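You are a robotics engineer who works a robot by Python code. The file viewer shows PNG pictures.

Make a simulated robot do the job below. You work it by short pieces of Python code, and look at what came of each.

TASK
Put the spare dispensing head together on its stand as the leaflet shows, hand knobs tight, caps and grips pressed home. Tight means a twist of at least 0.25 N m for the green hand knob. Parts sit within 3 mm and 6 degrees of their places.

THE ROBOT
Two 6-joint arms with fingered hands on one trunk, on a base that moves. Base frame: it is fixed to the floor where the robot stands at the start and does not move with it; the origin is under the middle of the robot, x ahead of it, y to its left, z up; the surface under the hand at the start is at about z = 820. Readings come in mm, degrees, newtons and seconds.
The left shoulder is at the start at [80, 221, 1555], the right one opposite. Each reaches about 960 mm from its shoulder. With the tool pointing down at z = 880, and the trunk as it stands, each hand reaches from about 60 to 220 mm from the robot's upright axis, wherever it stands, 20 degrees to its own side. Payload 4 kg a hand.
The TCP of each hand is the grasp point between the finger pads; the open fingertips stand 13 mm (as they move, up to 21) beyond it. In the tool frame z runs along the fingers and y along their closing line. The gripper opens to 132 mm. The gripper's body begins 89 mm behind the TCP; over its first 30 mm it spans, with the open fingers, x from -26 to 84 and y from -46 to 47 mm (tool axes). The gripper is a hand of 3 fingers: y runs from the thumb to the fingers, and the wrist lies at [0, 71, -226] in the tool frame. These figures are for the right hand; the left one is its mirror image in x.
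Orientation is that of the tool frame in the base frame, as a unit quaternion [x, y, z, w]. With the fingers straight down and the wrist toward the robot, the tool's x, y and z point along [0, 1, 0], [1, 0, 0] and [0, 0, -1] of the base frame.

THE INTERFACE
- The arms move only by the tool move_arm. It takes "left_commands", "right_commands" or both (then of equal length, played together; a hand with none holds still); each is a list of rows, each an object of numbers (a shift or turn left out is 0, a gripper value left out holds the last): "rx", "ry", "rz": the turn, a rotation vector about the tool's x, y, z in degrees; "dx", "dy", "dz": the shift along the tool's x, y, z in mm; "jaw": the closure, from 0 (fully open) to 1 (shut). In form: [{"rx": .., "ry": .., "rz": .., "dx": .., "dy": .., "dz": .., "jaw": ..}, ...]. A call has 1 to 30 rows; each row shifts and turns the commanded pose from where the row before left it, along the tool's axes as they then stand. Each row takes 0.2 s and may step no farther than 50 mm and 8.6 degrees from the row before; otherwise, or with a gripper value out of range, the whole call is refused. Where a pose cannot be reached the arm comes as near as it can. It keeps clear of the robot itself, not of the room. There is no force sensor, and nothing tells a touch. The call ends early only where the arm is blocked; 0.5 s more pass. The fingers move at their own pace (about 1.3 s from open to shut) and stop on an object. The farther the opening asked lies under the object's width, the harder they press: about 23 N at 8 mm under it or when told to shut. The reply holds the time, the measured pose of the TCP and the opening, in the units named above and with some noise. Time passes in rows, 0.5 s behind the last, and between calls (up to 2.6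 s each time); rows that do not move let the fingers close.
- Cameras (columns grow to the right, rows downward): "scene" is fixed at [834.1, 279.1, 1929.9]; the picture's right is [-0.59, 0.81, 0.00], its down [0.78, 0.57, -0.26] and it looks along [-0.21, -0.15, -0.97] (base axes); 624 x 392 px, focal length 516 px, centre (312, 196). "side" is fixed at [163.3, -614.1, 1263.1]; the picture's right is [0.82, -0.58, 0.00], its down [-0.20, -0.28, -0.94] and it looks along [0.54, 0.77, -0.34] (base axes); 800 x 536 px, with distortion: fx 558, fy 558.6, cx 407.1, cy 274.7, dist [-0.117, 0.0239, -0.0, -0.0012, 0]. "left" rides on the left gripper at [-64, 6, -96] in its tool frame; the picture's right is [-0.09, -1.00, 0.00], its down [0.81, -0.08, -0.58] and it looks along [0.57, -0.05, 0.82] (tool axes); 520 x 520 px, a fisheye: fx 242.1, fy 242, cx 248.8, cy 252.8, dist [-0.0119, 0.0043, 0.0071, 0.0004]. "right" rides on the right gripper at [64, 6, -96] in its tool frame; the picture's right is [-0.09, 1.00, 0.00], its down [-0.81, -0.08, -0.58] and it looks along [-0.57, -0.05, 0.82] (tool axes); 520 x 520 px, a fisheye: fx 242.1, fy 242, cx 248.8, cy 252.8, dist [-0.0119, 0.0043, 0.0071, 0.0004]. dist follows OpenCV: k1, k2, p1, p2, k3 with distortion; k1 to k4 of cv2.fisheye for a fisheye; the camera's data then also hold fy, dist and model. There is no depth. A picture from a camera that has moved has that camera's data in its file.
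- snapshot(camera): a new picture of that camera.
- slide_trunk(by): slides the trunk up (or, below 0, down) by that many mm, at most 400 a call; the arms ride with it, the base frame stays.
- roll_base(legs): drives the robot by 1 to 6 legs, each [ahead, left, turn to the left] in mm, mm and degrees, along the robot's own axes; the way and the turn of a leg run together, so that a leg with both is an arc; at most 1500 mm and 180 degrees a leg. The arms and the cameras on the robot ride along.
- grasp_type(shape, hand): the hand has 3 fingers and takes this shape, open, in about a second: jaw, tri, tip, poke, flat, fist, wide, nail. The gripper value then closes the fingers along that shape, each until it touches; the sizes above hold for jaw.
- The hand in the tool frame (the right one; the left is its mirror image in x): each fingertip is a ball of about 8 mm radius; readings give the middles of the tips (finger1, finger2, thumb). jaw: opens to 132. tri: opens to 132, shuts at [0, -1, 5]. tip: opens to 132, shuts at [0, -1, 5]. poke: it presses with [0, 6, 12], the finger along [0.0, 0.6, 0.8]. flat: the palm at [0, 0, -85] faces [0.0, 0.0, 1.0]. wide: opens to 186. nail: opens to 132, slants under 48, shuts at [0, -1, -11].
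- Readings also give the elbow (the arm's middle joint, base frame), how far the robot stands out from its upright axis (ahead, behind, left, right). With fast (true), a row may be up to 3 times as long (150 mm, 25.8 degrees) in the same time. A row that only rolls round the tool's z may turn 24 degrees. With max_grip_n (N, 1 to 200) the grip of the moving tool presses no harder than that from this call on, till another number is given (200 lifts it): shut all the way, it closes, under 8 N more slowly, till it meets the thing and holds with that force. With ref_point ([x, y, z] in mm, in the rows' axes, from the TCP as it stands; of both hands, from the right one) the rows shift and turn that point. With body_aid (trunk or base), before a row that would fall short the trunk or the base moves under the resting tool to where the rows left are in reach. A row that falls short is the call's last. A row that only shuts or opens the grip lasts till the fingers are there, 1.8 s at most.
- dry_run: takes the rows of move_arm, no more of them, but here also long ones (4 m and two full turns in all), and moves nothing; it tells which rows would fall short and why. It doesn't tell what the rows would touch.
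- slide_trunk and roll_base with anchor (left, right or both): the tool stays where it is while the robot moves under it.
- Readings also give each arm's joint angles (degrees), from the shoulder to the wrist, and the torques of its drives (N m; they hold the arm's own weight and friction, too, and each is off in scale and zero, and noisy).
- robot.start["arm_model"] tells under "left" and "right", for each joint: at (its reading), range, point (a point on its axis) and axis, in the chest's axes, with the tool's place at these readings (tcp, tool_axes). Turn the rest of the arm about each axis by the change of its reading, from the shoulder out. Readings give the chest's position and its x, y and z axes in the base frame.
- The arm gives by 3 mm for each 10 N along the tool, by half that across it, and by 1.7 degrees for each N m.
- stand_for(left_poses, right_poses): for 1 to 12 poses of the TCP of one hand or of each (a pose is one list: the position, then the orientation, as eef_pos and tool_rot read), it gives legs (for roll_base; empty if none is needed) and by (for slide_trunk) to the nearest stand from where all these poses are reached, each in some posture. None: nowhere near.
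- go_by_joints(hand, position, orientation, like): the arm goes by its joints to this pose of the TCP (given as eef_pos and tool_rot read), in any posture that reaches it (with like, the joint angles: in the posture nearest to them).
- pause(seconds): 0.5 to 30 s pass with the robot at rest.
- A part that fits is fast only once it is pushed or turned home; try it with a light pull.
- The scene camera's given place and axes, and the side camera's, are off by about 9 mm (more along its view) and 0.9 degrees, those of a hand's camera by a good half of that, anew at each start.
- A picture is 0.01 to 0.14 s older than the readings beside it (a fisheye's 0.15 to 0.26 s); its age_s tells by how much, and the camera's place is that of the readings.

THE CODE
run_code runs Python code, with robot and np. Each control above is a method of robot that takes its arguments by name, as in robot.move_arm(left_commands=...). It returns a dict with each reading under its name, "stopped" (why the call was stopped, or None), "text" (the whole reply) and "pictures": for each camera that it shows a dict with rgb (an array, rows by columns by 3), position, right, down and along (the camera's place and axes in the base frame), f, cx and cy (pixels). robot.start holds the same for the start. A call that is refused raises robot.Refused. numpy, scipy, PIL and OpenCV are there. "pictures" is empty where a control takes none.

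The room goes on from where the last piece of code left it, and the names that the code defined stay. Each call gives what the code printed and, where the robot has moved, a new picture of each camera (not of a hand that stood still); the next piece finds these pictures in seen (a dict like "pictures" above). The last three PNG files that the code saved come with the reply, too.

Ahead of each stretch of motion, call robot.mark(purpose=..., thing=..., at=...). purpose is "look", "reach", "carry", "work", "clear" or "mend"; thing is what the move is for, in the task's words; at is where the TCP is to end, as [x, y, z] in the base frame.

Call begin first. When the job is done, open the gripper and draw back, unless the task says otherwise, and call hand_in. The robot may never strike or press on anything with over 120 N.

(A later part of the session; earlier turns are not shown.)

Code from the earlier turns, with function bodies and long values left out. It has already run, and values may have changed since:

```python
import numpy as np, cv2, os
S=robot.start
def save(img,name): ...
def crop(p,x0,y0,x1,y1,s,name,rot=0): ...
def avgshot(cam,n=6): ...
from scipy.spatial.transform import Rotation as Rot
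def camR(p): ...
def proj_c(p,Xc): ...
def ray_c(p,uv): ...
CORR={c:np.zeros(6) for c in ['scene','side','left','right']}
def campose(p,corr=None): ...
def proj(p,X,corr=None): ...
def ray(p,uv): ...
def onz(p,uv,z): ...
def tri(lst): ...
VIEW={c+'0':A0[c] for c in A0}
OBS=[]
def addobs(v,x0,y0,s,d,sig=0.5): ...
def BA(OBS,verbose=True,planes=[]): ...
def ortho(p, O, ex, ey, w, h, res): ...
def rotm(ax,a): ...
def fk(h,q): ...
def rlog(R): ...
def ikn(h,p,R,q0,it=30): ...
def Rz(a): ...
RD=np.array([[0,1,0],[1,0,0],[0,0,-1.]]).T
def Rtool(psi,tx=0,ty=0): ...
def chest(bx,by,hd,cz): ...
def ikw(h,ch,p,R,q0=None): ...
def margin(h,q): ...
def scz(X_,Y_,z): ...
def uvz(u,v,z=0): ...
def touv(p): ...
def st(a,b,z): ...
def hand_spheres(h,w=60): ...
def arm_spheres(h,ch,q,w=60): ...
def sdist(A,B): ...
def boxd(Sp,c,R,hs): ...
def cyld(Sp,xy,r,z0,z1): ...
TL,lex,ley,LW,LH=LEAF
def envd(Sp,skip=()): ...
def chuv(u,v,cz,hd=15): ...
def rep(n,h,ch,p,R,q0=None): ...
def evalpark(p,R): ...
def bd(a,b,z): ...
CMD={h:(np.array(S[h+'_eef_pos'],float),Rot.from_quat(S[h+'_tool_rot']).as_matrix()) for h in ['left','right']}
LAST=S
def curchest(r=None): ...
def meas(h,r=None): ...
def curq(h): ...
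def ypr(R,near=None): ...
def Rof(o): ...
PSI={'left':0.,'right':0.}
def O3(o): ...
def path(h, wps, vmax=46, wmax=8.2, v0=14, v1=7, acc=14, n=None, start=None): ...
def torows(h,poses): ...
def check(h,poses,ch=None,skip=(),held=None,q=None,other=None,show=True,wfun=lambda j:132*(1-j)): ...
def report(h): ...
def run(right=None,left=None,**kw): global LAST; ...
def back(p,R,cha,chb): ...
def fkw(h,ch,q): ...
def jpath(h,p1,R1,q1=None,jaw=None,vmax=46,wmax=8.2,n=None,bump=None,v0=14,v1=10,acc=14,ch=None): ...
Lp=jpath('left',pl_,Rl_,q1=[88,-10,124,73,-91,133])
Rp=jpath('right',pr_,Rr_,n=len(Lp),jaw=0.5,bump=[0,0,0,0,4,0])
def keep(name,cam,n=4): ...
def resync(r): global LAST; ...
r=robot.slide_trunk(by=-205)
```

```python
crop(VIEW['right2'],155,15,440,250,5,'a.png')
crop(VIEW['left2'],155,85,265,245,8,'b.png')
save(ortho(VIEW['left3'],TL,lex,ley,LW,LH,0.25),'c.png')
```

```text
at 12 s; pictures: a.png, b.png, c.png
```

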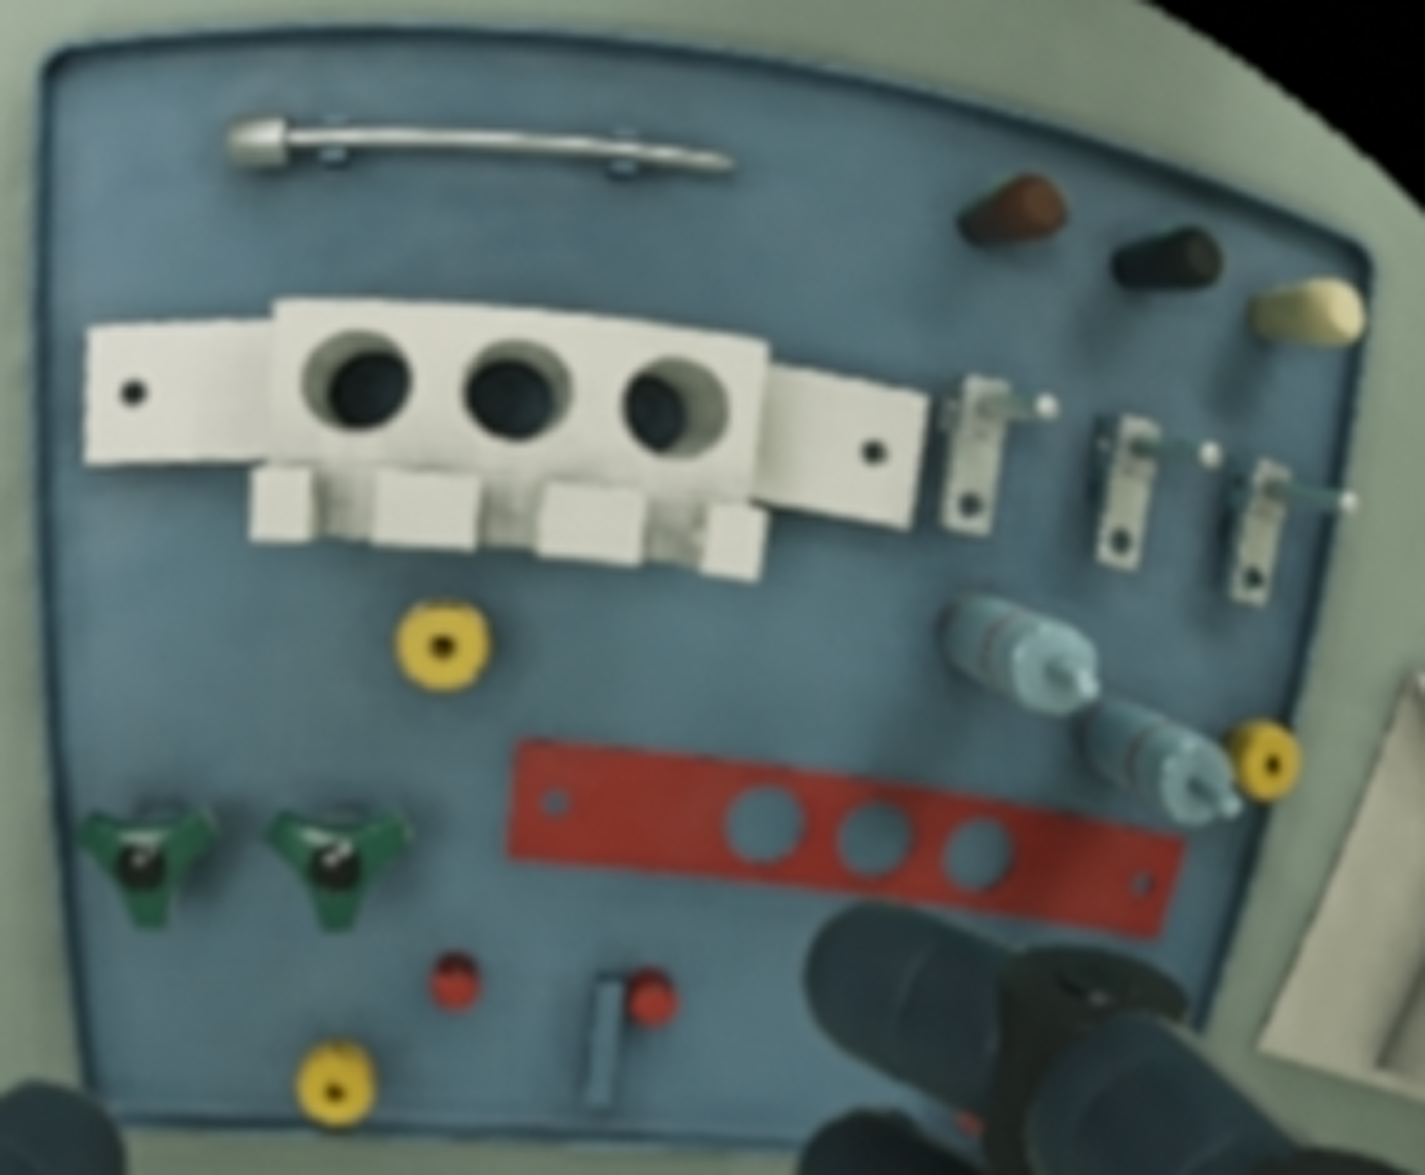

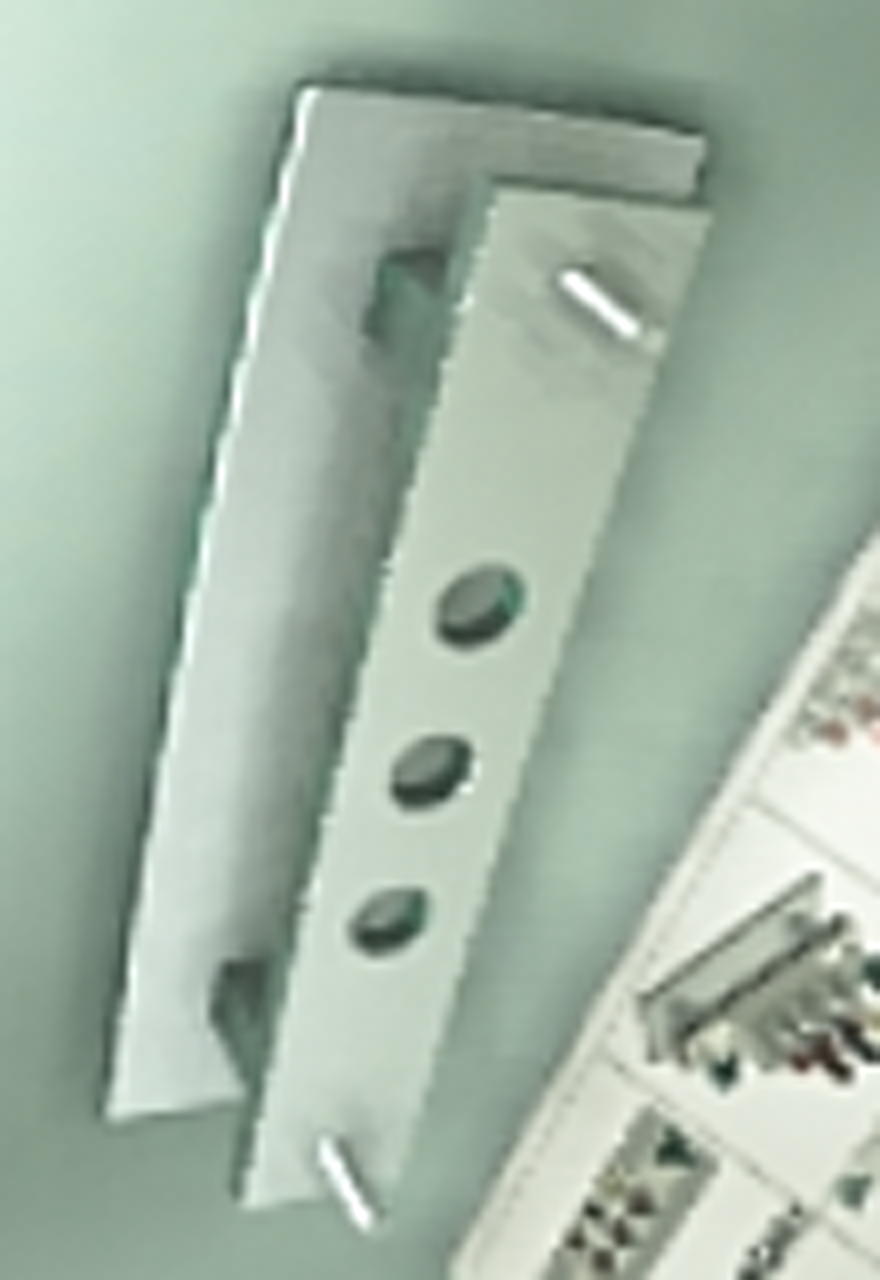

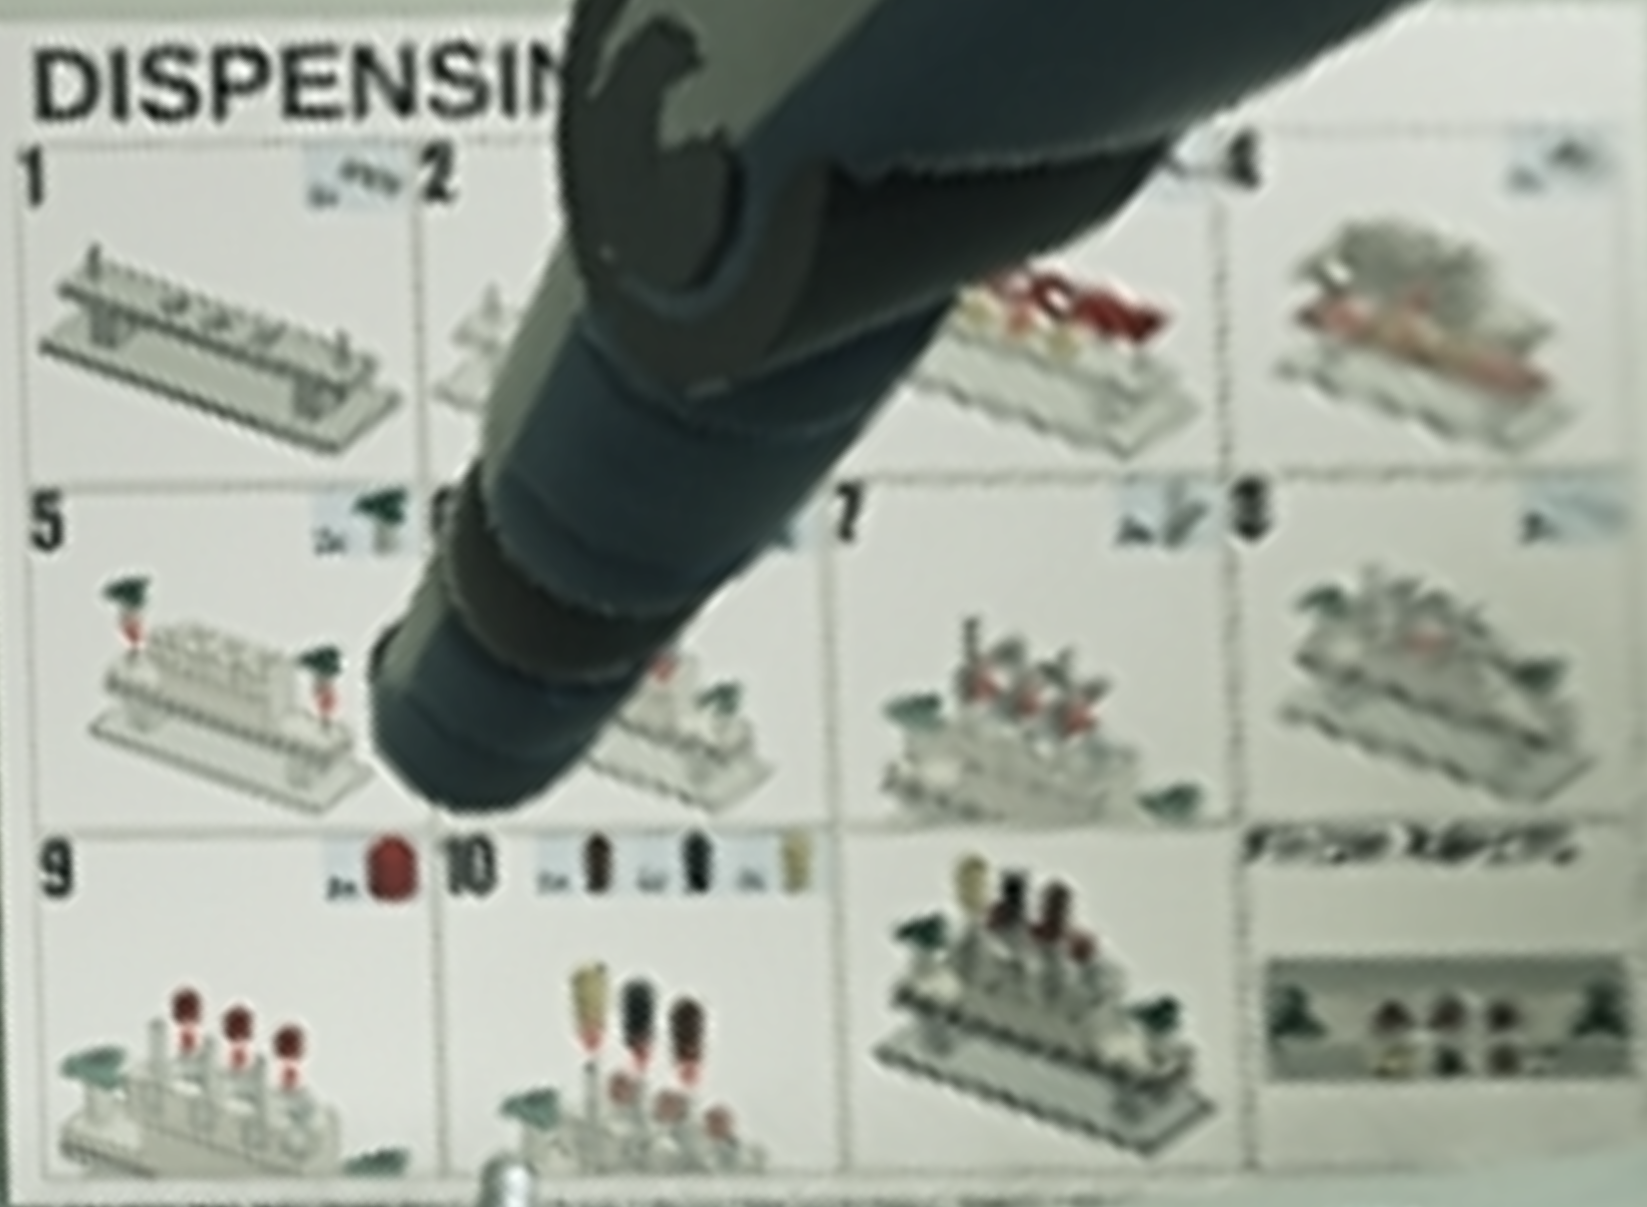

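```python
addobs('right3',100,20,5,dict(btRn=(313,97),btLn=(1413,225),fcRn=(48,230),fcRf=(55,478),fcLn=(1567,372),fcLf=(1524,603),fhR=(126,339),fhL=(1481,465),nB=(703,810),
  l1a=(235,486),l1b=(240,657),l1c=(370,652),l2b=(521,652),l2c=(774,664),l3b=(930,678),l3c=(1162,711),l4b=(1297,737),l4c=(1403,760),l4d=(1438,603)),0.4)
addobs('right3',110,150,6,dict(gcRn=(944,356),gcRf=(917,587),ghR=(1019,486),nC=(594,995)),0.4)
addobs('right2',155,15,5,dict(btRn=(273,299),btLn=(768,344),fcRn=(87,328),fcRf=(84,465),fcLn=(927,396),fcLf=(910,529),fhR=(133,392),fhL=(873,452),nB=(443,646),nC=(335,1091),nA=(1272,763),
  bR=(357,380),bM=(517,390),bL=(675,409),l1b=(250,541),l1c=(313,541),l2b=(373,545),l2c=(476,550),l3b=(537,556),l3c=(640,566),l4b=(701,573),l4c=(758,582),l4d=(768,512),
  lhR=(969,504),lhM=(1121,541),lhL=(1253,577),lpR=(1047,406),lpM=(1211,454),lpL=(1349,501),gcRn=(517,739),gcRf=(507,858),gcLn=(1186,838),gcLf=(1160,939),ghR=(555,802),ghL=(1141,882),gbR=(764,824),gbM=(874,839),gbL=(977,854),pintip=(735,165)),0.4)
addobs('left3',190,140,7,dict(sbLn=(492,103),sbLf=(908,140),sbRn=(101,1123),stLn=(790,313),stLf=(987,313),shL=(633,746),shM=(541,893),shR=(465,1014),studL=(963,530)),0.5)
addobs('left2',155,85,8,dict(sbLn=(308,90),sbLf=(703,136),sbRn=(111,1119),stLn=(496,188),stLf=(712,211),shL=(479,606),shM=(432,771),shR=(389,920)),0.5)
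PL=[['nA','nC','nB'],['bL','bM','bR','btLn','btRn'],['fhR','fhL','fcRn','fcRf','fcLn','fcLf'],['lhL','lhM','lhR'],['lpL','lpM','lpR'],['p1','p2','p3'],['k1','k2'],['ghL','gcLf','gcLn','gbM','ghR','gcRn','gcRf','gbL','gbR'],['shL','shM','shR','stRf','stLn','stLf'],['sbRn','sbLn','sbRf','sbLf'],['studR','studL'],['l1b','l1c','l2b','l2c','l3b','l3c','l4b','l4c','l4d']]
X=BA(OBS,planes=PL)
for v in VIEW:
    p=VIEW[v]
    if 'tool' in p:
        t,R=p['tool']; print(v,R.T@(p['position']-t),np.degrees(rlog(R.T@camR(p))))
```

```text
{'scene': array([ 2.75,  6.71,  2.38, -0.76, -0.05,  0.24]), 'side': array([ 0.9 ,  2.11,  9.87, -0.11,  0.35,  0.38]), 'left': array([ 4.61,  1.65, -0.72,  0.48, -0.64, -0.32]), 'right': array([-2.27,  0.73,  8.33,  0.98,  0.38,  1.18])}
nA [789.06 148.27 850.37] [('scene0', 0.2), ('side0', 0.2), ('left0', 0.3), ('right2', 0.6)]
nB [ 876.78 -156.55  850.36] [('scene0', 0.2), ('right3', 0.1), ('right2', 0.2)]
nC [1046.52 -143.04  850.35] [('scene0', 1.1), ('side0', 1.9), ('right3', 1.8), ('right2', 0.3)]
bR [ 803.05 -205.39  891.79] [('scene0', 0.5), ('side0', 0.8), ('right0', 0.1), ('right2', 0.8)]
bM [ 792.01 -162.77  891.79] [('scene0', 0.6), ('side0', 1.2), ('right0', 0.1), ('right2', 0.9)]
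bL [ 781.09 -120.18  891.77] [('scene0', 0.5), ('side0', 0.6), ('right0', 0.1), ('right2', 0.8)]
fhR [ 822.54 -279.68  834.02] [('scene0', 0.3), ('side0', 0.4), ('right3', 0.6), ('right2', 0.8)]
fhL [761.32 -44.47 834.03] [('scene0', 0.5), ('right3', 0.3), ('right2', 0.4)]
lhR [763.22  -9.38 842.72] [('scene0', 0.2), ('side0', 0.2), ('right2', 0.0)]
lhM [746.18  48.85 842.73] [('scene0', 0.5), ('side0', 0.2), ('left0', 0.5), ('right2', 0.5)]
lhL [729.47 106.95 842.73] [('scene0', 0.8), ('side0', 0.4), ('left0', 0.3), ('right2', 0.7)]
lpR [729.21 -18.51 891.23] [('scene0', 0.0), ('side0', 0.1), ('right2', 0.0)]
lpM [712.33  39.42 891.23] [('scene0', 0.4), ('side0', 0.7), ('right2', 0.5)]
lpL [694.23  97.52 891.23] [('scene0', 1.0), ('side0', 0.5), ('left0', 0.5), ('right2', 0.5)]
ghR [921.86 -99.48 824.75] [('scene0', 0.6), ('right3', 0.2), ('right2', 0.2)]
ghL [861.33 136.98 824.77] [('scene0', 0.1), ('left0', 0.5), ('right2', 0.4)]
gbR [902.94 -24.07 824.76] [('scene0', 0.3), ('right2', 0.2)]
gbM [892.35  18.52 824.76] [('scene0', 0.5), ('left0', 0.4), ('right2', 0.2)]
gbL [880.88  61.32 824.76] [('scene0', 0.2), ('right2', 0.1)]
gcRn [ 903.43 -120.49  824.75] [('scene0', 0.8), ('right3', 0.5), ('right2', 0.4)]
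gcRf [ 947.13 -108.88  824.75] [('scene0', 0.4), ('right3', 0.4), ('right2', 0.3)]
gcLn [834.69 146.98 824.76] [('scene0', 0.7), ('side0', 0.2), ('left0', 0.3), ('right2', 0.3)]
gcLf [879.06 158.6  824.78] [('scene0', 0.5), ('left0', 0.6), ('right2', 1.0)]
btRn [ 786.78 -234.34  891.75] [('scene0', 0.3), ('side0', 0.9), ('right0', 1.4), ('right3', 0.6), ('right2', 1.2)]
btLn [ 752.27 -102.99  891.78] [('scene0', 1.1), ('side0', 0.1), ('right0', 0.9), ('right3', 0.1), ('right2', 0.5)]
fcRn [ 803.9  -301.2   834.01] [('scene0', 0.7), ('side0', 0.2), ('right3', 0.7), ('right2', 0.9)]
fcRf [ 849.78 -288.82  834.01] [('scene0', 0.3), ('side0', 0.6), ('right3', 1.0), ('right2', 1.0)]
fcLn [733.74 -34.99 834.03] [('scene0', 1.1), ('side0', 0.6), ('right3', 0.6), ('right2', 0.2)]
fcLf [780.35 -22.15 834.03] [('scene0', 0.5), ('right3', 0.2), ('right2', 0.0)]
pintip [ 686.14 -124.02  834.48] [('scene0', 0.4), ('side0', 0.4), ('right0', 0.2), ('right2', 0.3)]
p1 [802.96  19.36 916.63] [('scene0', 0.5), ('side0', 0.4)]
p2 [811.53  87.35 916.62] [('scene0', 0.0), ('side0', 0.5), ('left0', 0.3)]
p3 [935.52 157.6  916.64] [('scene0', 1.0), ('side0', 0.4), ('left0', 0.9)]
k1 [ 972.07 -229.57  874.47] [('scene0', 0.8), ('side0', 0.3), ('right0', 2.1)]
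k2 [ 952.87 -166.45  874.44] [('scene0', 0.4), ('side0', 0.8)]
shR [560.88 382.2  870.67] [('scene0', 0.3), ('side0', 0.3), ('left3', 0.4), ('left2', 0.8)]
shM [546.24 423.15 870.68] [('scene0', 0.2), ('side0', 0.5), ('left3', 0.4), ('left2', 1.0)]
shL [531.62 464.19 870.68] [('scene0', 0.3), ('side0', 0.5), ('left3', 0.4), ('left2', 0.9)]
sbRf [640.63 306.24 824.76] [('scene0', 0.2), ('side0', 0.4)]
sbLf [542.76 574.44 824.73] [('scene0', 0.6), ('left3', 0.5), ('left2', 0.4)]
sbRn [550.94 272.92 824.75] [('scene0', 0.4), ('side0', 0.2), ('left3', 0.6), ('left2', 1.0)]
sbLn [454.33 541.85 824.75] [('scene0', 0.4), ('side0', 0.4), ('left3', 0.1), ('left2', 0.5)]
stRf [614.74 300.23 870.67] [('scene0', 0.1), ('side0', 0.2)]
stLf [522.29 562.53 870.66] [('scene0', 0.2), ('left3', 0.9), ('left2', 1.0)]
stLn [478.39 545.91 870.66] [('scene0', 0.4), ('side0', 0.3), ('left3', 0.3), ('left2', 0.4)]
studR [586.62 309.19 899.8 ] [('scene0', 0.2), ('side0', 0.4)]
studL [504.46 537.92 899.79] [('scene0', 0.5), ('side0', 0.4), ('left3', 0.4)]
l1b [ 854.52 -217.39  912.72] [('right3', 0.3), ('right2', 0.7)]
l1c [ 850.52 -202.37  912.73] [('right3', 0.1), ('right2', 0.3)]
l2b [ 846.44 -186.25  912.72] [('right3', 0.2), ('right2', 0.4)]
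l2c [ 839.68 -160.06  912.72] [('right3', 0.1), ('right2', 0.2)]
l3b [ 835.47 -143.79  912.73] [('right3', 0.2), ('right2', 0.7)]
l3c [ 828.77 -117.53  912.72] [('right3', 0.1), ('right2', 0.2)]
l4b [ 824.49 -100.54  912.73] [('right3', 0.2), ('right2', 0.6)]
l4c [820.7  -85.46 912.73] [('right3', 0.1), ('right2', 0.2)]
l4d [801.16 -90.63 912.72] [('right3', 0.0), ('right2', 0.1)]
left1 [-63.17   5.87 -96.13] [-26.59  28.95 -92.02]
right1 [ 62.04   4.66 -96.73] [-26.39 -29.14  92.01]
left2 [-61.93   6.98 -96.4 ] [-26.47  29.22 -91.99]
right2 [ 64.86   4.2  -96.81] [-26.55 -29.27  92.06]
left3 [-63.76   5.4  -97.29] [-26.6   28.94 -92.19]
right3 [ 64.88   7.01 -96.93] [-26.59 -29.15  92.11]
at 12 s; pictures: none, as the robot has not moved
```

```python
for v in ['left0','left1','left2','left3','right0','right1','right2','right3']:
    p=VIEW[v]; print(v,p['position'],p['right'],p['down'],p['along'], p.get('tool',[None])[0], p.get('cmd',[None])[0])
np.set_printoptions(precision=4)
for v in ['left2','left3','right2','right3']: print(v,camR(VIEW[v]).T.ravel())
np.set_printoptions(precision=2)
print(robot.snapshot(camera='right').keys())
print(seen['right']['position'],seen['left']['position'])
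print(os.listdir('.'))
```

```text
left0 [ 687.3  155.2 1111.4] [-0.87 -0.09 -0.48] [-0.34  0.81  0.47] [ 0.34  0.57 -0.74] None None
left1 [ 208.2  578.7 1197. ] [0.78 0.39 0.49] [-0.14 -0.65  0.74] [ 0.61 -0.65 -0.45] [ 278.7  505.8 1142.4] [ 281.09  507.81 1139.2 ]
left2 [ 281.4  574.4 1197. ] [0.65 0.58 0.49] [ 0.03 -0.67  0.74] [ 0.76 -0.47 -0.46] [ 368.7  524.2 1141.9] [ 370.85  525.48 1140.46]
left3 [279.8 574.7 992.8] [0.65 0.58 0.49] [ 0.03 -0.67  0.74] [ 0.76 -0.47 -0.46] [367.5 522.1 937.1] [369.32 524.82 935.98]
right0 [ 646.8 -168.9 1081.8] [ 1.   -0.09 -0.  ] [-0.08 -0.81  0.58] [-0.05 -0.57 -0.82] None None
right1 [ 526.2 -283.9 1252.1] [-0.08  1.    0.  ] [0.82 0.06 0.58] [ 0.57  0.04 -0.82] [ 588.3 -277.7 1155.5] [ 592.58 -278.14 1154.2 ]
right2 [ 815.9 -175.1 1252.3] [-0.33  0.94  0.  ] [0.77 0.27 0.58] [ 0.54  0.2  -0.82] [ 876.2 -151.2 1155.4] [ 878.6  -150.51 1154.64]
right3 [ 813.  -173.2 1048.9] [-0.33  0.94  0.  ] [0.77 0.27 0.58] [ 0.54  0.2  -0.82] [ 874.7 -151.8  952. ] [ 877.05 -151.16  950.95]
left2 [ 0.6531  0.5768  0.4907  0.0322 -0.6686  0.743   0.7566 -0.4694 -0.4552]
left3 [ 0.6534  0.5782  0.4887  0.0334 -0.6669  0.7444  0.7563 -0.4701 -0.4551]
right2 [-0.3347  0.9423  0.0033  0.7712  0.2719  0.5756  0.5415  0.1951 -0.8177]
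right3 [-0.3345  0.9424  0.0048  0.7711  0.2708  0.5763  0.5418  0.1965 -0.8172]
dict_keys(['stopped', 'text', 'taken', 'pictures'])
[ 813.  -173.2 1048.9] [279.8 574.7 992.8]
['now.json', '.link', '.new', 'a.png', '.mark', 'c.png', '.shown', 'printed.txt', 'pics', 'b.png']
at 12 s; pictures: none, as the robot has not moved
```

```python
def onplane(p,uv,p0,n):
    t,d=ray(p,np.array(uv,float)); return t+d*((p0-t)@n/(d@n))
t_,R_=VIEW['right2']['tool']
for n,(a,b,x) in dict(root=(325,490,12),pip=(160,700,22),dip=(160,872,20),tip=(225,955,12),nail=(205,1010,12),troot=(640,510,0),t1=(770,728,10),t2=(692,890,0),ttip=(648,985,0),tnail=(665,1040,0)).items():
    print(n,R_.T@(onplane(VIEW['side2'],(560+a/7,20+b/7),t_+R_[:,0]*x,R_[:,0])-t_))
# ---- restructured camera model
from scipy.ndimage import map_coordinates, gaussian_filter1d
for h in ['left','right']:
    VIEW[h+'0']['tool']=meas(h,S); VIEW[h+'0']['tips']=np.array(S[h+'_fingertips']); VIEW[h+'0']['w']=S[h+'_width']
MG={}
for h in ['left','right']:
    vs=[VIEW[h+str(i)] for i in range(4)]
    MG[h]=(np.mean([p['tool'][1].T@(p['position']-p['tool'][0]) for p in vs],0),Rot.from_matrix([p['tool'][1].T@camR(p) for p in vs]).mean().as_matrix())
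    print(h,MG[h])
MG['left']=(np.array([-64.,6,-96.4]),MG['left'][1]); MG['right']=(np.array([64.,6,-96.4]),MG['right'][1])
PAR={'m:'+c:np.zeros(6) for c in CORR}
PRI={'m:scene':(np.zeros(6),np.array([6,6,9,.6,.6,.6])),'m:side':(np.zeros(6),np.array([6,6,9,.6,.6,.6])),'m:left':(np.zeros(6),np.array([3,3,4,.4,.4,.4])),'m:right':(np.zeros(6),np.array([3,3,4,.4,.4,.4]))}
def rv(v): 
    a=np.linalg.norm(v); return rotm(v/a,np.radians(a)) if a>1e-12 else np.eye(3)
def prep(name):
    p=VIEW[name]; p['name']=name; p['Rg']=camR(p); p['f32']=p['rgb'].astype(np.float32)
    if p['cam'] in MG:
        mt,mR=MG[p['cam']]; R2=p['Rg']@mR.T; t1,R1=p['tool']; R=rv(np.degrees(rlog(R2@R1.T))/2)@R1; t2=p['position']-R@mt
        p['T0']=((t1+t2)/2,R); PAR['v:'+name]=np.zeros(6); PRI['v:'+name]=(np.zeros(6),np.array([.8,.8,.8,.1,.1,.1]))
def toolpose(p,P=None):
    a=(P or PAR)['v:'+p['name']]; return p['T0'][0]+a[:3],rv(a[3:])@p['T0'][1]
def mount(h,P=None):
    d=(P or PAR)['m:'+h]; mt,mR=MG[h]; return mt+mR@d[:3],mR@rv(d[3:])
def campose(p,P=None):
    P=P or PAR
    if p['cam'] in MG:
        t,R=toolpose(p,P); mt,mR=mount(p['cam'],P); return t+R@mt,R@mR
    d=P['m:'+p['cam']]; return p['position']+p['Rg']@d[:3],p['Rg']@rv(d[3:])
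for v in VIEW: prep(v)
def keep(name,cam,n=4):
    p=avgshot(cam,n); p['cam']=cam
    if cam in('left','right'): p['tool']=meas(cam); p['cmd']=CMD[cam]; p['tips']=np.array(LAST[cam+'_fingertips']); p['w']=LAST[cam+'_width']; p['q']=curq(cam); p['chest']=curchest()
    del p['all'],p['rs']; VIEW[name]=p; prep(name); return p
def vkeys(p): return ['m:'+p['cam']]+(['v:'+p['name']] if p['cam'] in MG else [])
def solve(groups,free,it=4,extra={},cov=False):
    # groups: (keys, fun(P)->residuals in sigmas, robust?)
    sl={}; n=0
    for k in free:
        m=np.nonzero(extra.get(k,PRI[k])[1]>0)[0]; sl[k]=(m,np.arange(n,n+len(m))); n+=len(m)
    for i in range(it):
        Hh=np.zeros((n,n)); g=np.zeros(n)
        for k in free:
            mu,sg=extra.get(k,PRI[k]); m,ix=sl[k]; Hh[ix,ix]+=1/sg[m]**2; g[ix]+=(PAR[k][m]-mu[m])/sg[m]**2
        for keys,fun,rob in groups:
            r0=fun(PAR)
            if len(r0)==0: continue
            cols=[]; idx=[]
            for k in keys:
                if k not in sl: continue
                for j,ii in zip(*sl[k]):
                    old=PAR[k]; new=old.copy(); new[j]+=1e-3; PAR[k]=new; cols.append((fun(PAR)-r0)/1e-3); PAR[k]=old; idx.append(ii)
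            if not idx: continue
            J=np.array(cols).T; w=1/(1+(r0/rob)**2) if rob else np.ones(len(r0))
            Hh[np.ix_(idx,idx)]+=J.T@(J*w[:,None]); g[idx]+=J.T@(w*r0)
        d=-np.linalg.solve(Hh,g)
        for k in free: m,ix=sl[k]; PAR[k]=PAR[k].copy(); PAR[k][m]+=d[ix]
    if cov:
        sd_=np.sqrt(np.diag(np.linalg.inv(Hh))); return {k:sd_[sl[k][1]] for k in free}
names=list(X)
for k in names: PAR['x:'+k]=X[k].copy(); PRI['x:'+k]=(X[k].copy(),np.ones(3)*100)
PG=[]
for o in OBS:
    if o[1] in X: PG.append((vkeys(VIEW[o[0]])+['x:'+o[1]],(lambda P,o=o:(proj(VIEW[o[0]],P['x:'+o[1]],P)-o[2])/o[3]*1.5),2))
for pl in PL:
    ks=['x:'+k for k in pl if k in X]; PG.append((ks,(lambda P,ks=ks:(lambda z:(z-z.mean())/.1)(np.array([P[k][2] for k in ks]))),0))
free=[k for k in PAR]
sd_=solve(PG,free,8,cov=True)
for k in PAR:
    if k[0] in 'mv': print(k,PAR[k],sd_[k])
for k in names: print(k,PAR['x:'+k],[(o[0],round(float(np.linalg.norm(proj(VIEW[o[0]],PAR['x:'+k])-o[2])),1)) for o in OBS if o[1]==k])
```

```text
root [ 12.    29.93 -85.48]
pip [ 22.    56.87 -43.8 ]
dip [20.   54.29 -9.6 ]
tip [12.   41.18  7.02]
nail [12.   44.18 18.55]
troot [  0.   -28.75 -84.  ]
t1 [ 10.   -58.37 -44.97]
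t2 [  0.   -46.95 -12.1 ]
ttip [  0.   -40.89   7.21]
tnail [ -0.   -45.48  17.75]
left (array([-63.81,   6.16, -96.87]), array([[-0.09,  0.81,  0.57],
       [-1.  , -0.08, -0.05],
       [ 0.  , -0.58,  0.82]]))
right (array([ 63.96,   5.53, -96.79]), array([[-0.09, -0.81, -0.57],
       [ 1.  , -0.08, -0.05],
       [ 0.  , -0.58,  0.82]]))
m:scene [ 2.39  4.73 -2.66 -0.82 -0.01  0.04] [2.6  3.35 2.27 0.17 0.13 0.12]
m:side [ 4.27 -1.31  6.83 -0.22  0.14  0.42] [2.14 2.57 1.98 0.13 0.13 0.1 ]
m:left [ 1.29 -0.57 -3.59  0.01 -0.12 -0.07] [1.17 1.51 1.65 0.15 0.16 0.16]
m:right [ 2.71 -0.25  4.14  0.2  -0.33  0.49] [0.76 1.32 1.52 0.14 0.12 0.13]
v:left0 [ 0.32  0.15 -0.31  0.02  0.01  0.07] [0.75 0.77 0.73 0.1  0.1  0.09]
v:right0 [ 0.16 -0.46  0.17 -0.01  0.03 -0.02] [0.77 0.76 0.58 0.1  0.09 0.09]
v:left1 [0. 0. 0. 0. 0. 0.] [0.8 0.8 0.8 0.1 0.1 0.1]
v:right1 [0. 0. 0. 0. 0. 0.] [0.8 0.8 0.8 0.1 0.1 0.1]
v:left2 [-0.69 -0.25 -0.93  0.03  0.08 -0.02] [0.69 0.66 0.7  0.09 0.09 0.09]
v:right2 [-1.64  0.38 -0.68  0.09 -0.01 -0.02] [0.62 0.6  0.57 0.08 0.08 0.07]
v:left3 [ 0.42  0.59  1.37  0.03 -0.03  0.  ] [0.7  0.66 0.64 0.09 0.09 0.09]
v:right3 [ 1.3  -0.5   0.37 -0.07  0.05 -0.  ] [0.6  0.59 0.54 0.08 0.08 0.07]
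nA [789.01 148.14 851.98] [('scene0', 0.3), ('side0', 0.1), ('left0', 0.1), ('right2', 0.2)]
nB [ 877.97 -155.86  851.99] [('scene0', 0.2), ('right3', 0.0), ('right2', 0.1)]
nC [1049.8  -141.74  851.99] [('scene0', 0.2), ('side0', 1.0), ('right3', 0.1), ('right2', 0.1)]
bR [ 803.55 -204.89  893.83] [('scene0', 0.1), ('side0', 0.1), ('right0', 0.2), ('right2', 0.1)]
bM [ 792.33 -162.48  893.83] [('scene0', 0.2), ('side0', 0.5), ('right0', 0.1), ('right2', 0.2)]
bL [ 781.24 -120.24  893.8 ] [('scene0', 0.2), ('side0', 0.3), ('right0', 0.2), ('right2', 0.4)]
fhR [ 823.82 -280.62  835.48] [('scene0', 0.1), ('side0', 0.3), ('right3', 0.1), ('right2', 0.2)]
fhL [762.14 -44.95 835.47] [('scene0', 0.2), ('right3', 0.1), ('right2', 0.2)]
lhR [763.76  -9.29 843.66] [('scene0', 0.2), ('side0', 0.0), ('right2', 0.1)]
lhM [746.79  48.81 843.67] [('scene0', 0.2), ('side0', 0.2), ('left0', 0.2), ('right2', 0.2)]
lhL [729.89 106.66 843.66] [('scene0', 0.5), ('side0', 0.2), ('left0', 0.0), ('right2', 0.1)]
lpR [729.49 -18.57 892.46] [('scene0', 0.0), ('side0', 0.3), ('right2', 0.1)]
lpM [712.47  38.99 892.45] [('scene0', 0.2), ('side0', 0.3), ('right2', 0.2)]
lpL [695.02  96.73 892.44] [('scene0', 0.4), ('side0', 0.4), ('left0', 0.1), ('right2', 0.2)]
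ghR [923.97 -98.31 825.47] [('scene0', 0.1), ('right3', 0.1), ('right2', 0.3)]
ghL [861.39 137.48 825.47] [('scene0', 0.3), ('left0', 0.3), ('right2', 0.3)]
gbR [903.89 -23.13 825.46] [('scene0', 0.1), ('right2', 0.1)]
gbM [892.67  19.61 825.46] [('scene0', 0.3), ('left0', 0.1), ('right2', 0.2)]
gbL [881.42  62.   825.46] [('scene0', 0.2), ('right2', 0.1)]
gcRn [ 905.37 -119.62  825.46] [('scene0', 0.4), ('right3', 0.2), ('right2', 0.2)]
gcRf [ 949.69 -107.67  825.47] [('scene0', 0.3), ('right3', 0.1), ('right2', 0.1)]
gcLn [834.74 147.38 825.46] [('scene0', 0.6), ('side0', 0.1), ('left0', 0.4), ('right2', 0.1)]
gcLf [879.05 159.09 825.49] [('scene0', 0.3), ('left0', 0.4), ('right2', 0.7)]
btRn [ 786.93 -234.    893.8 ] [('scene0', 0.4), ('side0', 0.1), ('right0', 0.5), ('right3', 0.1), ('right2', 0.6)]
btLn [ 752.66 -102.94  893.85] [('scene0', 1.1), ('side0', 0.3), ('right0', 0.2), ('right3', 0.1), ('right2', 0.1)]
fcRn [ 805.06 -302.38  835.46] [('scene0', 0.6), ('side0', 0.2), ('right3', 0.2), ('right2', 0.2)]
fcRf [ 851.44 -289.86  835.45] [('scene0', 0.5), ('side0', 0.1), ('right3', 0.1), ('right2', 0.3)]
fcLn [734.62 -35.64 835.45] [('scene0', 0.7), ('side0', 0.4), ('right3', 0.1), ('right2', 0.2)]
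fcLf [781.03 -22.63 835.46] [('scene0', 0.2), ('right3', 0.1), ('right2', 0.2)]
pintip [ 687.04 -124.37  835.44] [('scene0', 0.4), ('side0', 0.1), ('right0', 0.1), ('right2', 0.5)]
p1 [803.49  19.54 917.88] [('scene0', 0.5), ('side0', 0.4)]
p2 [812.09  87.72 917.87] [('scene0', 0.2), ('side0', 0.4), ('left0', 0.1)]
p3 [935.27 158.06 917.88] [('scene0', 0.7), ('side0', 0.4), ('left0', 0.2)]
k1 [ 973.62 -228.93  874.81] [('scene0', 0.4), ('side0', 0.1), ('right0', 0.4)]
k2 [ 954.66 -166.18  874.78] [('scene0', 0.2), ('side0', 0.5)]
shR [559.35 383.1  872.74] [('scene0', 0.2), ('side0', 0.1), ('left3', 0.1), ('left2', 0.2)]
shM [544.5  424.24 872.75] [('scene0', 0.1), ('side0', 0.3), ('left3', 0.2), ('left2', 0.2)]
shL [529.63 465.44 872.74] [('scene0', 0.1), ('side0', 0.2), ('left3', 0.3), ('left2', 0.3)]
sbRf [639.62 306.83 826.9 ] [('scene0', 0.1), ('side0', 0.2)]
sbLf [540.85 575.69 826.88] [('scene0', 0.4), ('left3', 0.1), ('left2', 0.5)]
sbRn [549.89 273.56 826.89] [('scene0', 0.4), ('side0', 0.2), ('left3', 0.4), ('left2', 0.3)]
sbLn [452.01 543.24 826.9 ] [('scene0', 0.3), ('side0', 0.5), ('left3', 0.1), ('left2', 0.2)]
stRf [613.76 300.75 872.72] [('scene0', 0.1), ('side0', 0.4)]
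stLf [519.78 563.88 872.73] [('scene0', 0.1), ('left3', 0.5), ('left2', 0.5)]
stLn [475.64 547.29 872.71] [('scene0', 0.2), ('side0', 0.6), ('left3', 0.2), ('left2', 0.2)]
studR [585.53 309.61 901.76] [('scene0', 0.2), ('side0', 0.3)]
studL [502.55 539.19 901.74] [('scene0', 0.7), ('side0', 0.4), ('left3', 0.4)]
l1b [ 854.68 -216.71  915.05] [('right3', 0.0), ('right2', 0.0)]
l1c [ 850.56 -201.54  915.05] [('right3', 0.1), ('right2', 0.9)]
l2b [ 846.29 -185.11  915.04] [('right3', 0.1), ('right2', 0.3)]
l2c [ 839.33 -158.74  915.04] [('right3', 0.1), ('right2', 0.1)]
l3b [ 835.   -142.43  915.05] [('right3', 0.1), ('right2', 0.5)]
l3c [ 828.17 -116.27  915.04] [('right3', 0.1), ('right2', 0.2)]
l4b [823.83 -99.4  915.06] [('right3', 0.1), ('right2', 0.5)]
l4c [820.   -84.53 915.05] [('right3', 0.0), ('right2', 0.1)]
l4d [800.58 -89.88 915.04] [('right3', 0.1), ('right2', 0.3)]
at 12 s; pictures: none, as the robot has not moved
```

```python
def seg(a,b,n=8,m=0.08):
    s=np.linspace(m,1-m,n)[:,None]; return np.asarray(a,float)*(1-s)+np.asarray(b,float)*s
def circ(c,r,n=24,ax=2):
    t=np.linspace(0,2*np.pi,n,endpoint=False); e=np.eye(3); return np.asarray(c,float)+r*(np.cos(t)[:,None]*e[(ax+1)%3]+np.sin(t)[:,None]*e[(ax+2)%3])
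def rect(x0,x1,y0,y1,z,d=6,sides='0123'):
    c=[(x0,y0,z),(x1,y0,z),(x1,y1,z),(x0,y1,z)]; nn=d if not np.isscalar(d) else (d,d)
    return [seg(c[i],c[(i+1)%4],nn[i%2]) for i in range(4) if str(i) in sides]
def sil(c,cam,r0,z0,r1,z1,n=6,ax=2,m=0.1):
    e=np.eye(3); e1,e2,e3=e[(ax+1)%3],e[(ax+2)%3],e[ax]; c=np.asarray(c,float); v=cam-c; d=np.hypot(v@e1,v@e2); a0=np.arctan2(v@e2,v@e1)
    k=(r1-r0)/(z1-z0); da=np.arccos(np.clip((r0+k*(v@e3-z0))/d,-1,1)); out=[]
    for s in (1,-1):
        u=np.cos(a0+s*da)*e1+np.sin(a0+s*da)*e2; out.append(seg(c+r0*u+z0*e3,c+r1*u+z1*e3,n,m))
    return out
def sphsil(c,r,cam,n=24):
    v=c-cam; D=np.linalg.norm(v); v=v/D; a=np.cross(v,[0,1.,0]); a/=np.linalg.norm(a); b=np.cross(v,a); t=np.linspace(0,2*np.pi,n,endpoint=False)[:,None]
    return c-v*r*r/D+r*np.sqrt(1-r*r/D/D)*(np.cos(t)*a+np.sin(t)*b)
MOD={}; OBJ={}
def defmodel(name,curves,occ,**sh):
    ks=list(sh); MOD[name]=(curves,occ,ks); PAR['s:'+name]=np.array([sh[k] if np.isscalar(sh[k]) else sh[k][0] for k in ks],float)
    PRI['s:'+name]=(PAR['s:'+name].copy(),np.array([1.5 if np.isscalar(sh[k]) else sh[k][1] for k in ks],float))
class NS(dict): __getattr__=dict.__getitem__
def shp(m,P=None): return NS(zip(MOD[m][2],(P or PAR)['s:'+m]))
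def addobj(name,model,pose,sig=(5,5,5,0,0,3),parent=None,dz=None):
    OBJ[name]=dict(model=model,parent=parent); PAR['o:'+name]=np.array(pose,float); PRI['o:'+name]=(np.array(pose,float),np.array(sig,float))
def okeys(name,p=None):
    o=OBJ[name]; k=['o:'+name,'s:'+o['model']]
    if o['parent'] in OBJ: k+=okeys(o['parent'])
    elif o['parent']=='tray': k+=['tray']
    elif o['parent'] is not None: k+=['v:'+o['parent']]
    return list(dict.fromkeys(k))
PAR['tray']=np.array([823.]); PRI['tray']=(np.array([823.]),np.array([5.]))
def opose(name,P=None):
    P=P or PAR; a=P['o:'+name]; t=a[:3]; R=Rz(a[5])@rv(np.r_[a[3:5],0]); par=OBJ[name]['parent']
    if par is None: return t,R
    if par=='tray': return t+[0,0,P['tray'][0]],R
    if par in OBJ: tp,Rp=opose(par,P)
    else: tp,Rp=toolpose(VIEW[par],P); Rp=Rp@RD.T
    return tp+Rp@t,Rp@R
def ocurves(name,p,P=None):
    P=P or PAR; t,R=opose(name,P); c,_=campose(p,P); m=OBJ[name]['model']
    return [(k,np.asarray(cv)@R.T+t) for k,l in MOD[m][0](shp(m,P),R.T@(c-t)).items() for cv in (l if isinstance(l,list) else [l])]
def hit(prim,A,D,L):
    # does the ray A+s*D, 0.6<s<L, run through the primitive
    lo=np.full(len(A),0.6); hi=L.copy()
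    def slab(a,d,x0,x1,lo,hi):
        d=np.where(np.abs(d)<1e-9,1e-9,d); s0=(x0-a)/d; s1=(x1-a)/d; return np.maximum(lo,np.minimum(s0,s1)),np.minimum(hi,np.maximum(s0,s1))
    if prim[0]=='b':
        for i in range(3): lo,hi=slab(A[:,i],D[:,i],prim[1+2*i]+.15,prim[2+2*i]-.15,lo,hi)
    else:
        _,c,r,z0,z1,ax=prim; A=A-np.asarray(c,float); lo,hi=slab(A[:,ax],D[:,ax],z0+.15,z1-.15,lo,hi); j=[(ax+1)%3,(ax+2)%3]
        a=(D[:,j]**2).sum(1)+1e-12; b=(A[:,j]*D[:,j]).sum(1); cc=(A[:,j]**2).sum(1)-(r-.15)**2; ds=b*b-a*cc; sq=np.sqrt(np.maximum(ds,0))
        lo=np.maximum(lo,(-b-sq)/a); hi=np.where(ds>0,np.minimum(hi,(-b+sq)/a),-1)
    return hi>lo
def finger_spheres(tips):
    L=[]
    for i,tp in enumerate(tips):
        tp=np.array(tp,float); s=1 if i<2 else -1; y=abs(tp[1]); root=np.array([np.sign(tp[0])*12 if i<2 else 0,s*29,-87.])
        # two-link: 50 from the root, the rest to the tip, bowed outward
        v=tp-root; d=np.linalg.norm(v); l1,l2=50.,(54. if i<2 else 54.); a=(l1*l1-l2*l2+d*d)/(2*d); hh=np.sqrt(max(l1*l1-a*a,0)); n_=np.array([0,v[2],-v[1]])/d*s
        kn=root+v/d*a+n_*hh; mid=kn*.4+tp*.6+n_*(5 if i<2 else 0)
        for t in np.linspace(0,1,5): L.append(np.r_[tp+(mid-tp)*t,8.3+t*1.5])
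        for t in np.linspace(.2,1,5): L.append(np.r_[mid+(kn-mid)*t,10+2*t])
        for t in np.linspace(.2,1,5): L.append(np.r_[kn+(root-kn)*t,12])
    return np.array(L)
def visible(p,Xw,objs,hands=None):
    c,Rc=campose(p); D=c-Xw; L=np.linalg.norm(D,axis=1); D=D/L[:,None]; ok=np.ones(len(Xw),bool)
    for o in objs:
        t,R=opose(o); m=OBJ[o]['model']; A=(Xw-t)@R; Dl=D@R
        for pr in MOD[m][1](shp(m)): ok&=~hit(pr,A,Dl,L)
    for hv in (hands if hands is not None else ([p] if p['cam'] in MG else [])):
        t,R=toolpose(hv); F=finger_spheres(hv['tips'])
        if hv is not p: F=np.vstack([F,hand_spheres(hv['cam'])[27:]])
        C=F[:,:3]@R.T+t; v=C[None]-Xw[:,None]; al=np.clip(np.einsum('nkj,nj->nk',v,D),0,None)
        ok&=(np.linalg.norm(v-al[...,None]*D[:,None],axis=2)>F[:,3]+1.0).all(1)
        if hv is p: ok&=(-D@R[:,2]>0.27)
    uv=proj(p,Xw); H_,W_=p['rgb'].shape[:2]
    ok&=(uv[:,0]>4)&(uv[:,0]<W_-4)&(uv[:,1]>4)&(uv[:,1]<H_-4)&(-D@Rc[:,2]>0.2)
    if p['cam'] in MG: ok&=np.hypot(uv[:,0]-p['cx'],uv[:,1]-p['cy'])<262
    return ok
def findedge(p,uv,nrm,rng,thr):
    s=np.arange(-rng-3,rng+3.01,.25); tg=np.c_[-nrm[:,1],nrm[:,0]]; pr=0
    for o in (-1,-.33,.33,1):
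        G=uv[:,None]+s[None,:,None]*nrm[:,None]+o*tg[:,None]-.5
        pr=pr+np.stack([map_coordinates(p['f32'][...,c],[G[...,1],G[...,0]],order=1,mode='nearest') for c in range(3)],-1)/4
    g=np.linalg.norm(gaussian_filter1d(pr,2.6,axis=1,order=1),axis=2)*4/1.732
    pk=np.zeros_like(g,bool); pk[:,1:-1]=(g[:,1:-1]>=g[:,:-2])&(g[:,1:-1]>g[:,2:]); sc_=np.where(pk&(np.abs(s)<=rng),g*np.exp(-.5*(s/rng*1.2)**2),0)
    i=np.clip(sc_.argmax(1),1,len(s)-2); k=np.arange(len(i)); a,b,c=g[k,i-1],g[k,i],g[k,i+1]
    return s[i]+.25*np.clip(.5*(a-c)/(a-2*b+c-1e-9),-1,1),(sc_.max(1)>0)&(b>thr),b
def assoc(p,name,occ,rng=2.5,thr=3,only=None,skip=(),sig=0.5,hands=None,filt=None):
    cv=ocurves(name,p); Xw=np.vstack([c for k,c in cv]); tags=np.concatenate([[k]*len(c) for k,c in cv]); uv=proj(p,Xw); tg=[]; i=0
    for k,c in cv:
        u=uv[i:i+len(c)]; i+=len(c); closed=len(c)>4 and np.linalg.norm(c[0]-c[-1])<1.5*np.linalg.norm(c[0]-c[1])
        tg.append(np.roll(u,-1,0)-np.roll(u,1,0) if closed else np.gradient(u,axis=0))
    tg=np.vstack(tg); ln=np.linalg.norm(tg,axis=1); nrm=np.c_[tg[:,1],-tg[:,0]]/(ln[:,None]+1e-9)
    ok=visible(p,Xw,occ,hands)&~np.isin(tags,list(skip))
    if only is not None: ok&=np.isin(tags,list(only))
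    if filt is not None: ok&=filt(Xw,uv,tags)
    d,f,b=findedge(p,uv,nrm,rng,thr); ok&=f; m=uv+d[:,None]*nrm; sg=sig*np.sqrt(1+(6/np.maximum(b,1e-3))**2)*np.sqrt(np.maximum(1,3/np.maximum(ln,.3)))
    fun=lambda P: ((proj(p,np.vstack([c for k,c in ocurves(name,p,P)])[ok],P)-m[ok])*nrm[ok]).sum(1)/sg[ok]
    ASC[(p['name'],name)]=(m[ok],d[ok],tags[ok])
    return (list(dict.fromkeys(vkeys(p)+okeys(name))),fun,1.0)
ASC={}
def overlay(p,objs,name,box=None,s=None,occ=None,pts=True,pad=12,hands=None,ret=False):
    cvs=[(o,k,c) for o in objs for k,c in ocurves(o,p)]; occ=objs if occ is None else occ
    if box is None:
        uv=proj(p,np.vstack([c for _,_,c in cvs])); box=np.r_[uv.min(0)-pad,uv.max(0)+pad].astype(int); box=np.clip(box,0,[p['rgb'].shape[1],p['rgb'].shape[0]]*2)
    x0,y0,x1,y1=box; s=s or max(1,min(10,int(1100/max(x1-x0,y1-y0))))
    im=cv2.resize(p['rgb'][y0:y1,x0:x1],None,fx=s,fy=s,interpolation=cv2.INTER_CUBIC)
    for o,k,c in cvs:
        for u in proj(p,c)[visible(p,c,occ,hands)]: cv2.circle(im,(int((u[0]-x0)*s),int((u[1]-y0)*s)),2,(255,0,255),-1)
    if pts:
        for o in objs:
            for u in ASC.get((p['name'],o),([],))[0]: cv2.circle(im,(int((u[0]-x0)*s),int((u[1]-y0)*s)),1,(0,255,0),-1)
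    if name: save(im,name); print(name,p['name'],'box',list(map(int,box)),'s',s)
    if ret: return im
Z3=(0,0,0)
def body_c(s,cam):
    d=dict(top=rect(-s.hw,s.hw,-s.hl,s.hl,s.H,(5,14),'023'),fl=rect(-s.hw,s.hw,s.hl,s.fl,s.fh,(6,8),'123')+rect(-s.hw,s.hw,-s.fl,-s.hl,s.fh,(6,8),'013'),
      bore=[circ((0,b*s.bp,s.H),s.br) for b in (-1,0,1)],fh=[circ((0,b*s.sp,s.fh),s.fr,12) for b in (-1,1)],lug=[],
      bot=rect(-s.hw,s.hw,-s.fl,s.fl,0,(5,20)),vert=[seg((a*s.hw,b*s.hl,s.fh),(a*s.hw,b*s.hl,s.H),6) for a in (-1,) for b in (-1,1)])
    for y0,y1 in lugs(s): d['lug']+=rect(s.a0,s.a1,y0,y1,s.LH,(4,4))
    d['ph']=[circ((s.pa,y,s.pz),s.pr,12,1) for l in lugs(s) for y in l]
    return d
def lugs(s): return [(-s.ll,-s.bp-s.g),(-s.bp+s.g,-s.g),(s.g,s.bp-s.g),(s.bp+s.g,s.ll)]
def body_o(s): return [('b',-s.hw,s.hw,-s.hl,s.hl,0,s.H),('b',-s.hw,s.hw,-s.fl,s.fl,0,s.fh),('b',s.hw-1,s.a1,-s.hl,s.hl,s.H-8,s.H)]+[('b',s.a0,s.a1,y0,y1,s.H-1,s.LH) for y0,y1 in lugs(s)]
defmodel('body',body_c,body_o,hw=24,hl=68,H=70.5,fl=138,fh=12,sp=121.8,fr=4.5,bp=43.8,br=15.5,a0=26,a1=46,LH=92,g=8.4,ll=68,pa=36,pz=82,pr=3.8)
def stand_c(s,cam):
    return dict(top=rect(-s.hw,s.hw,-s.hl,s.hl,0,(6,24)),base=rect(-s.bw,s.bw,-s.bl,s.bl,-s.bz,(8,20)),hole=[circ((0,b*s.bp,0),s.r,20) for b in (-1,0,1)],
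       stud=[c for b in (-1,1) for c in sil((0,b*s.sp,0),cam,s.sr,2,s.sr,s.sh-2,5)],studtop=[circ((0,b*s.sp,s.sh),s.sr-.5,10) for b in (-1,1)],under=rect(-s.hw,s.hw,-s.hl,s.hl,-s.th,(6,20)))
def stand_o(s): return [('b',-s.hw,s.hw,-s.hl,s.hl,-s.th,0),('b',-s.bw,s.bw,-s.bl,s.bl,-s.bz-6,-s.bz)]+[('c',(0,b*s.sp,0),s.sr,0,s.sh,2) for b in (-1,1)]
defmodel('stand',stand_c,stand_o,hw=23.5,hl=139.5,bw=47.5,bl=143.3,bz=45.8,bp=43.8,r=10.5,sp=122,sr=3.6,sh=29.5,th=10)
defmodel('gasket',lambda s,cam:dict(top=rect(-s.hw,s.hw,-s.hl,s.hl,s.t,(6,24)),big=[circ((0,b*s.bp,s.t),s.R,20) for b in (-1,0,1)],small=[circ((0,b*s.sp,s.t),s.r,12) for b in (-1,1)]),
   lambda s:[],hw=23,hl=138,t=(2.5,1),bp=43.9,R=16.5,sp=122,r=5)
def noz_c(s,cam): return dict(hole=circ((0,0,s.H),s.hr,12),top=circ((0,0,s.H-s.ch),s.R,28),head=sil(Z3,cam,s.R,s.h,s.R,s.H-s.ch,4),hb=circ((0,0,s.h),s.R,28),stem=sil(Z3,cam,s.r,1,s.r,s.h,5),bot=circ((0,0,0.5),s.r,20))
defmodel('noz',noz_c,lambda s:[('c',Z3,s.R,s.h,s.H-s.ch,2),('c',Z3,s.R-s.ch*1.2,s.h,s.H,2),('c',Z3,s.r,0,s.h,2)],H=29,hr=3.8,ch=(1,.7),R=15,h=16,r=9)
addobj('body','body',[792.4,-162.6,0,0,0,14.7],(5,5,0,0,0,3),'tray'); addobj('gasket','gasket',[892.7,19.6,0,0,0,14.85],(5,5,0,0,0,3),'tray'); addobj('stand','stand',[544.5,424.3,872.7,0,0,19.85])
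for k in 'ABC': addobj('n'+k,'noz',np.r_[PAR['x:n'+k][:2],0,0,0,0],(5,5,0,0,0,0),'tray')
overlay(VIEW['right3'],['body','nB','gasket','nC'],'a.png'); overlay(VIEW['side2'],['body','nA','nC'],'b.png'); overlay(VIEW['left3'],['stand'],'c.png')
```

```text
a.png right3 box [98, 23, 467, 334] s 2
b.png side2 box [420, 286, 678, 431] s 4
c.png left3 box [193, 142, 342, 335] s 5
at 12 s; pictures: a.png, b.png, c.png
```

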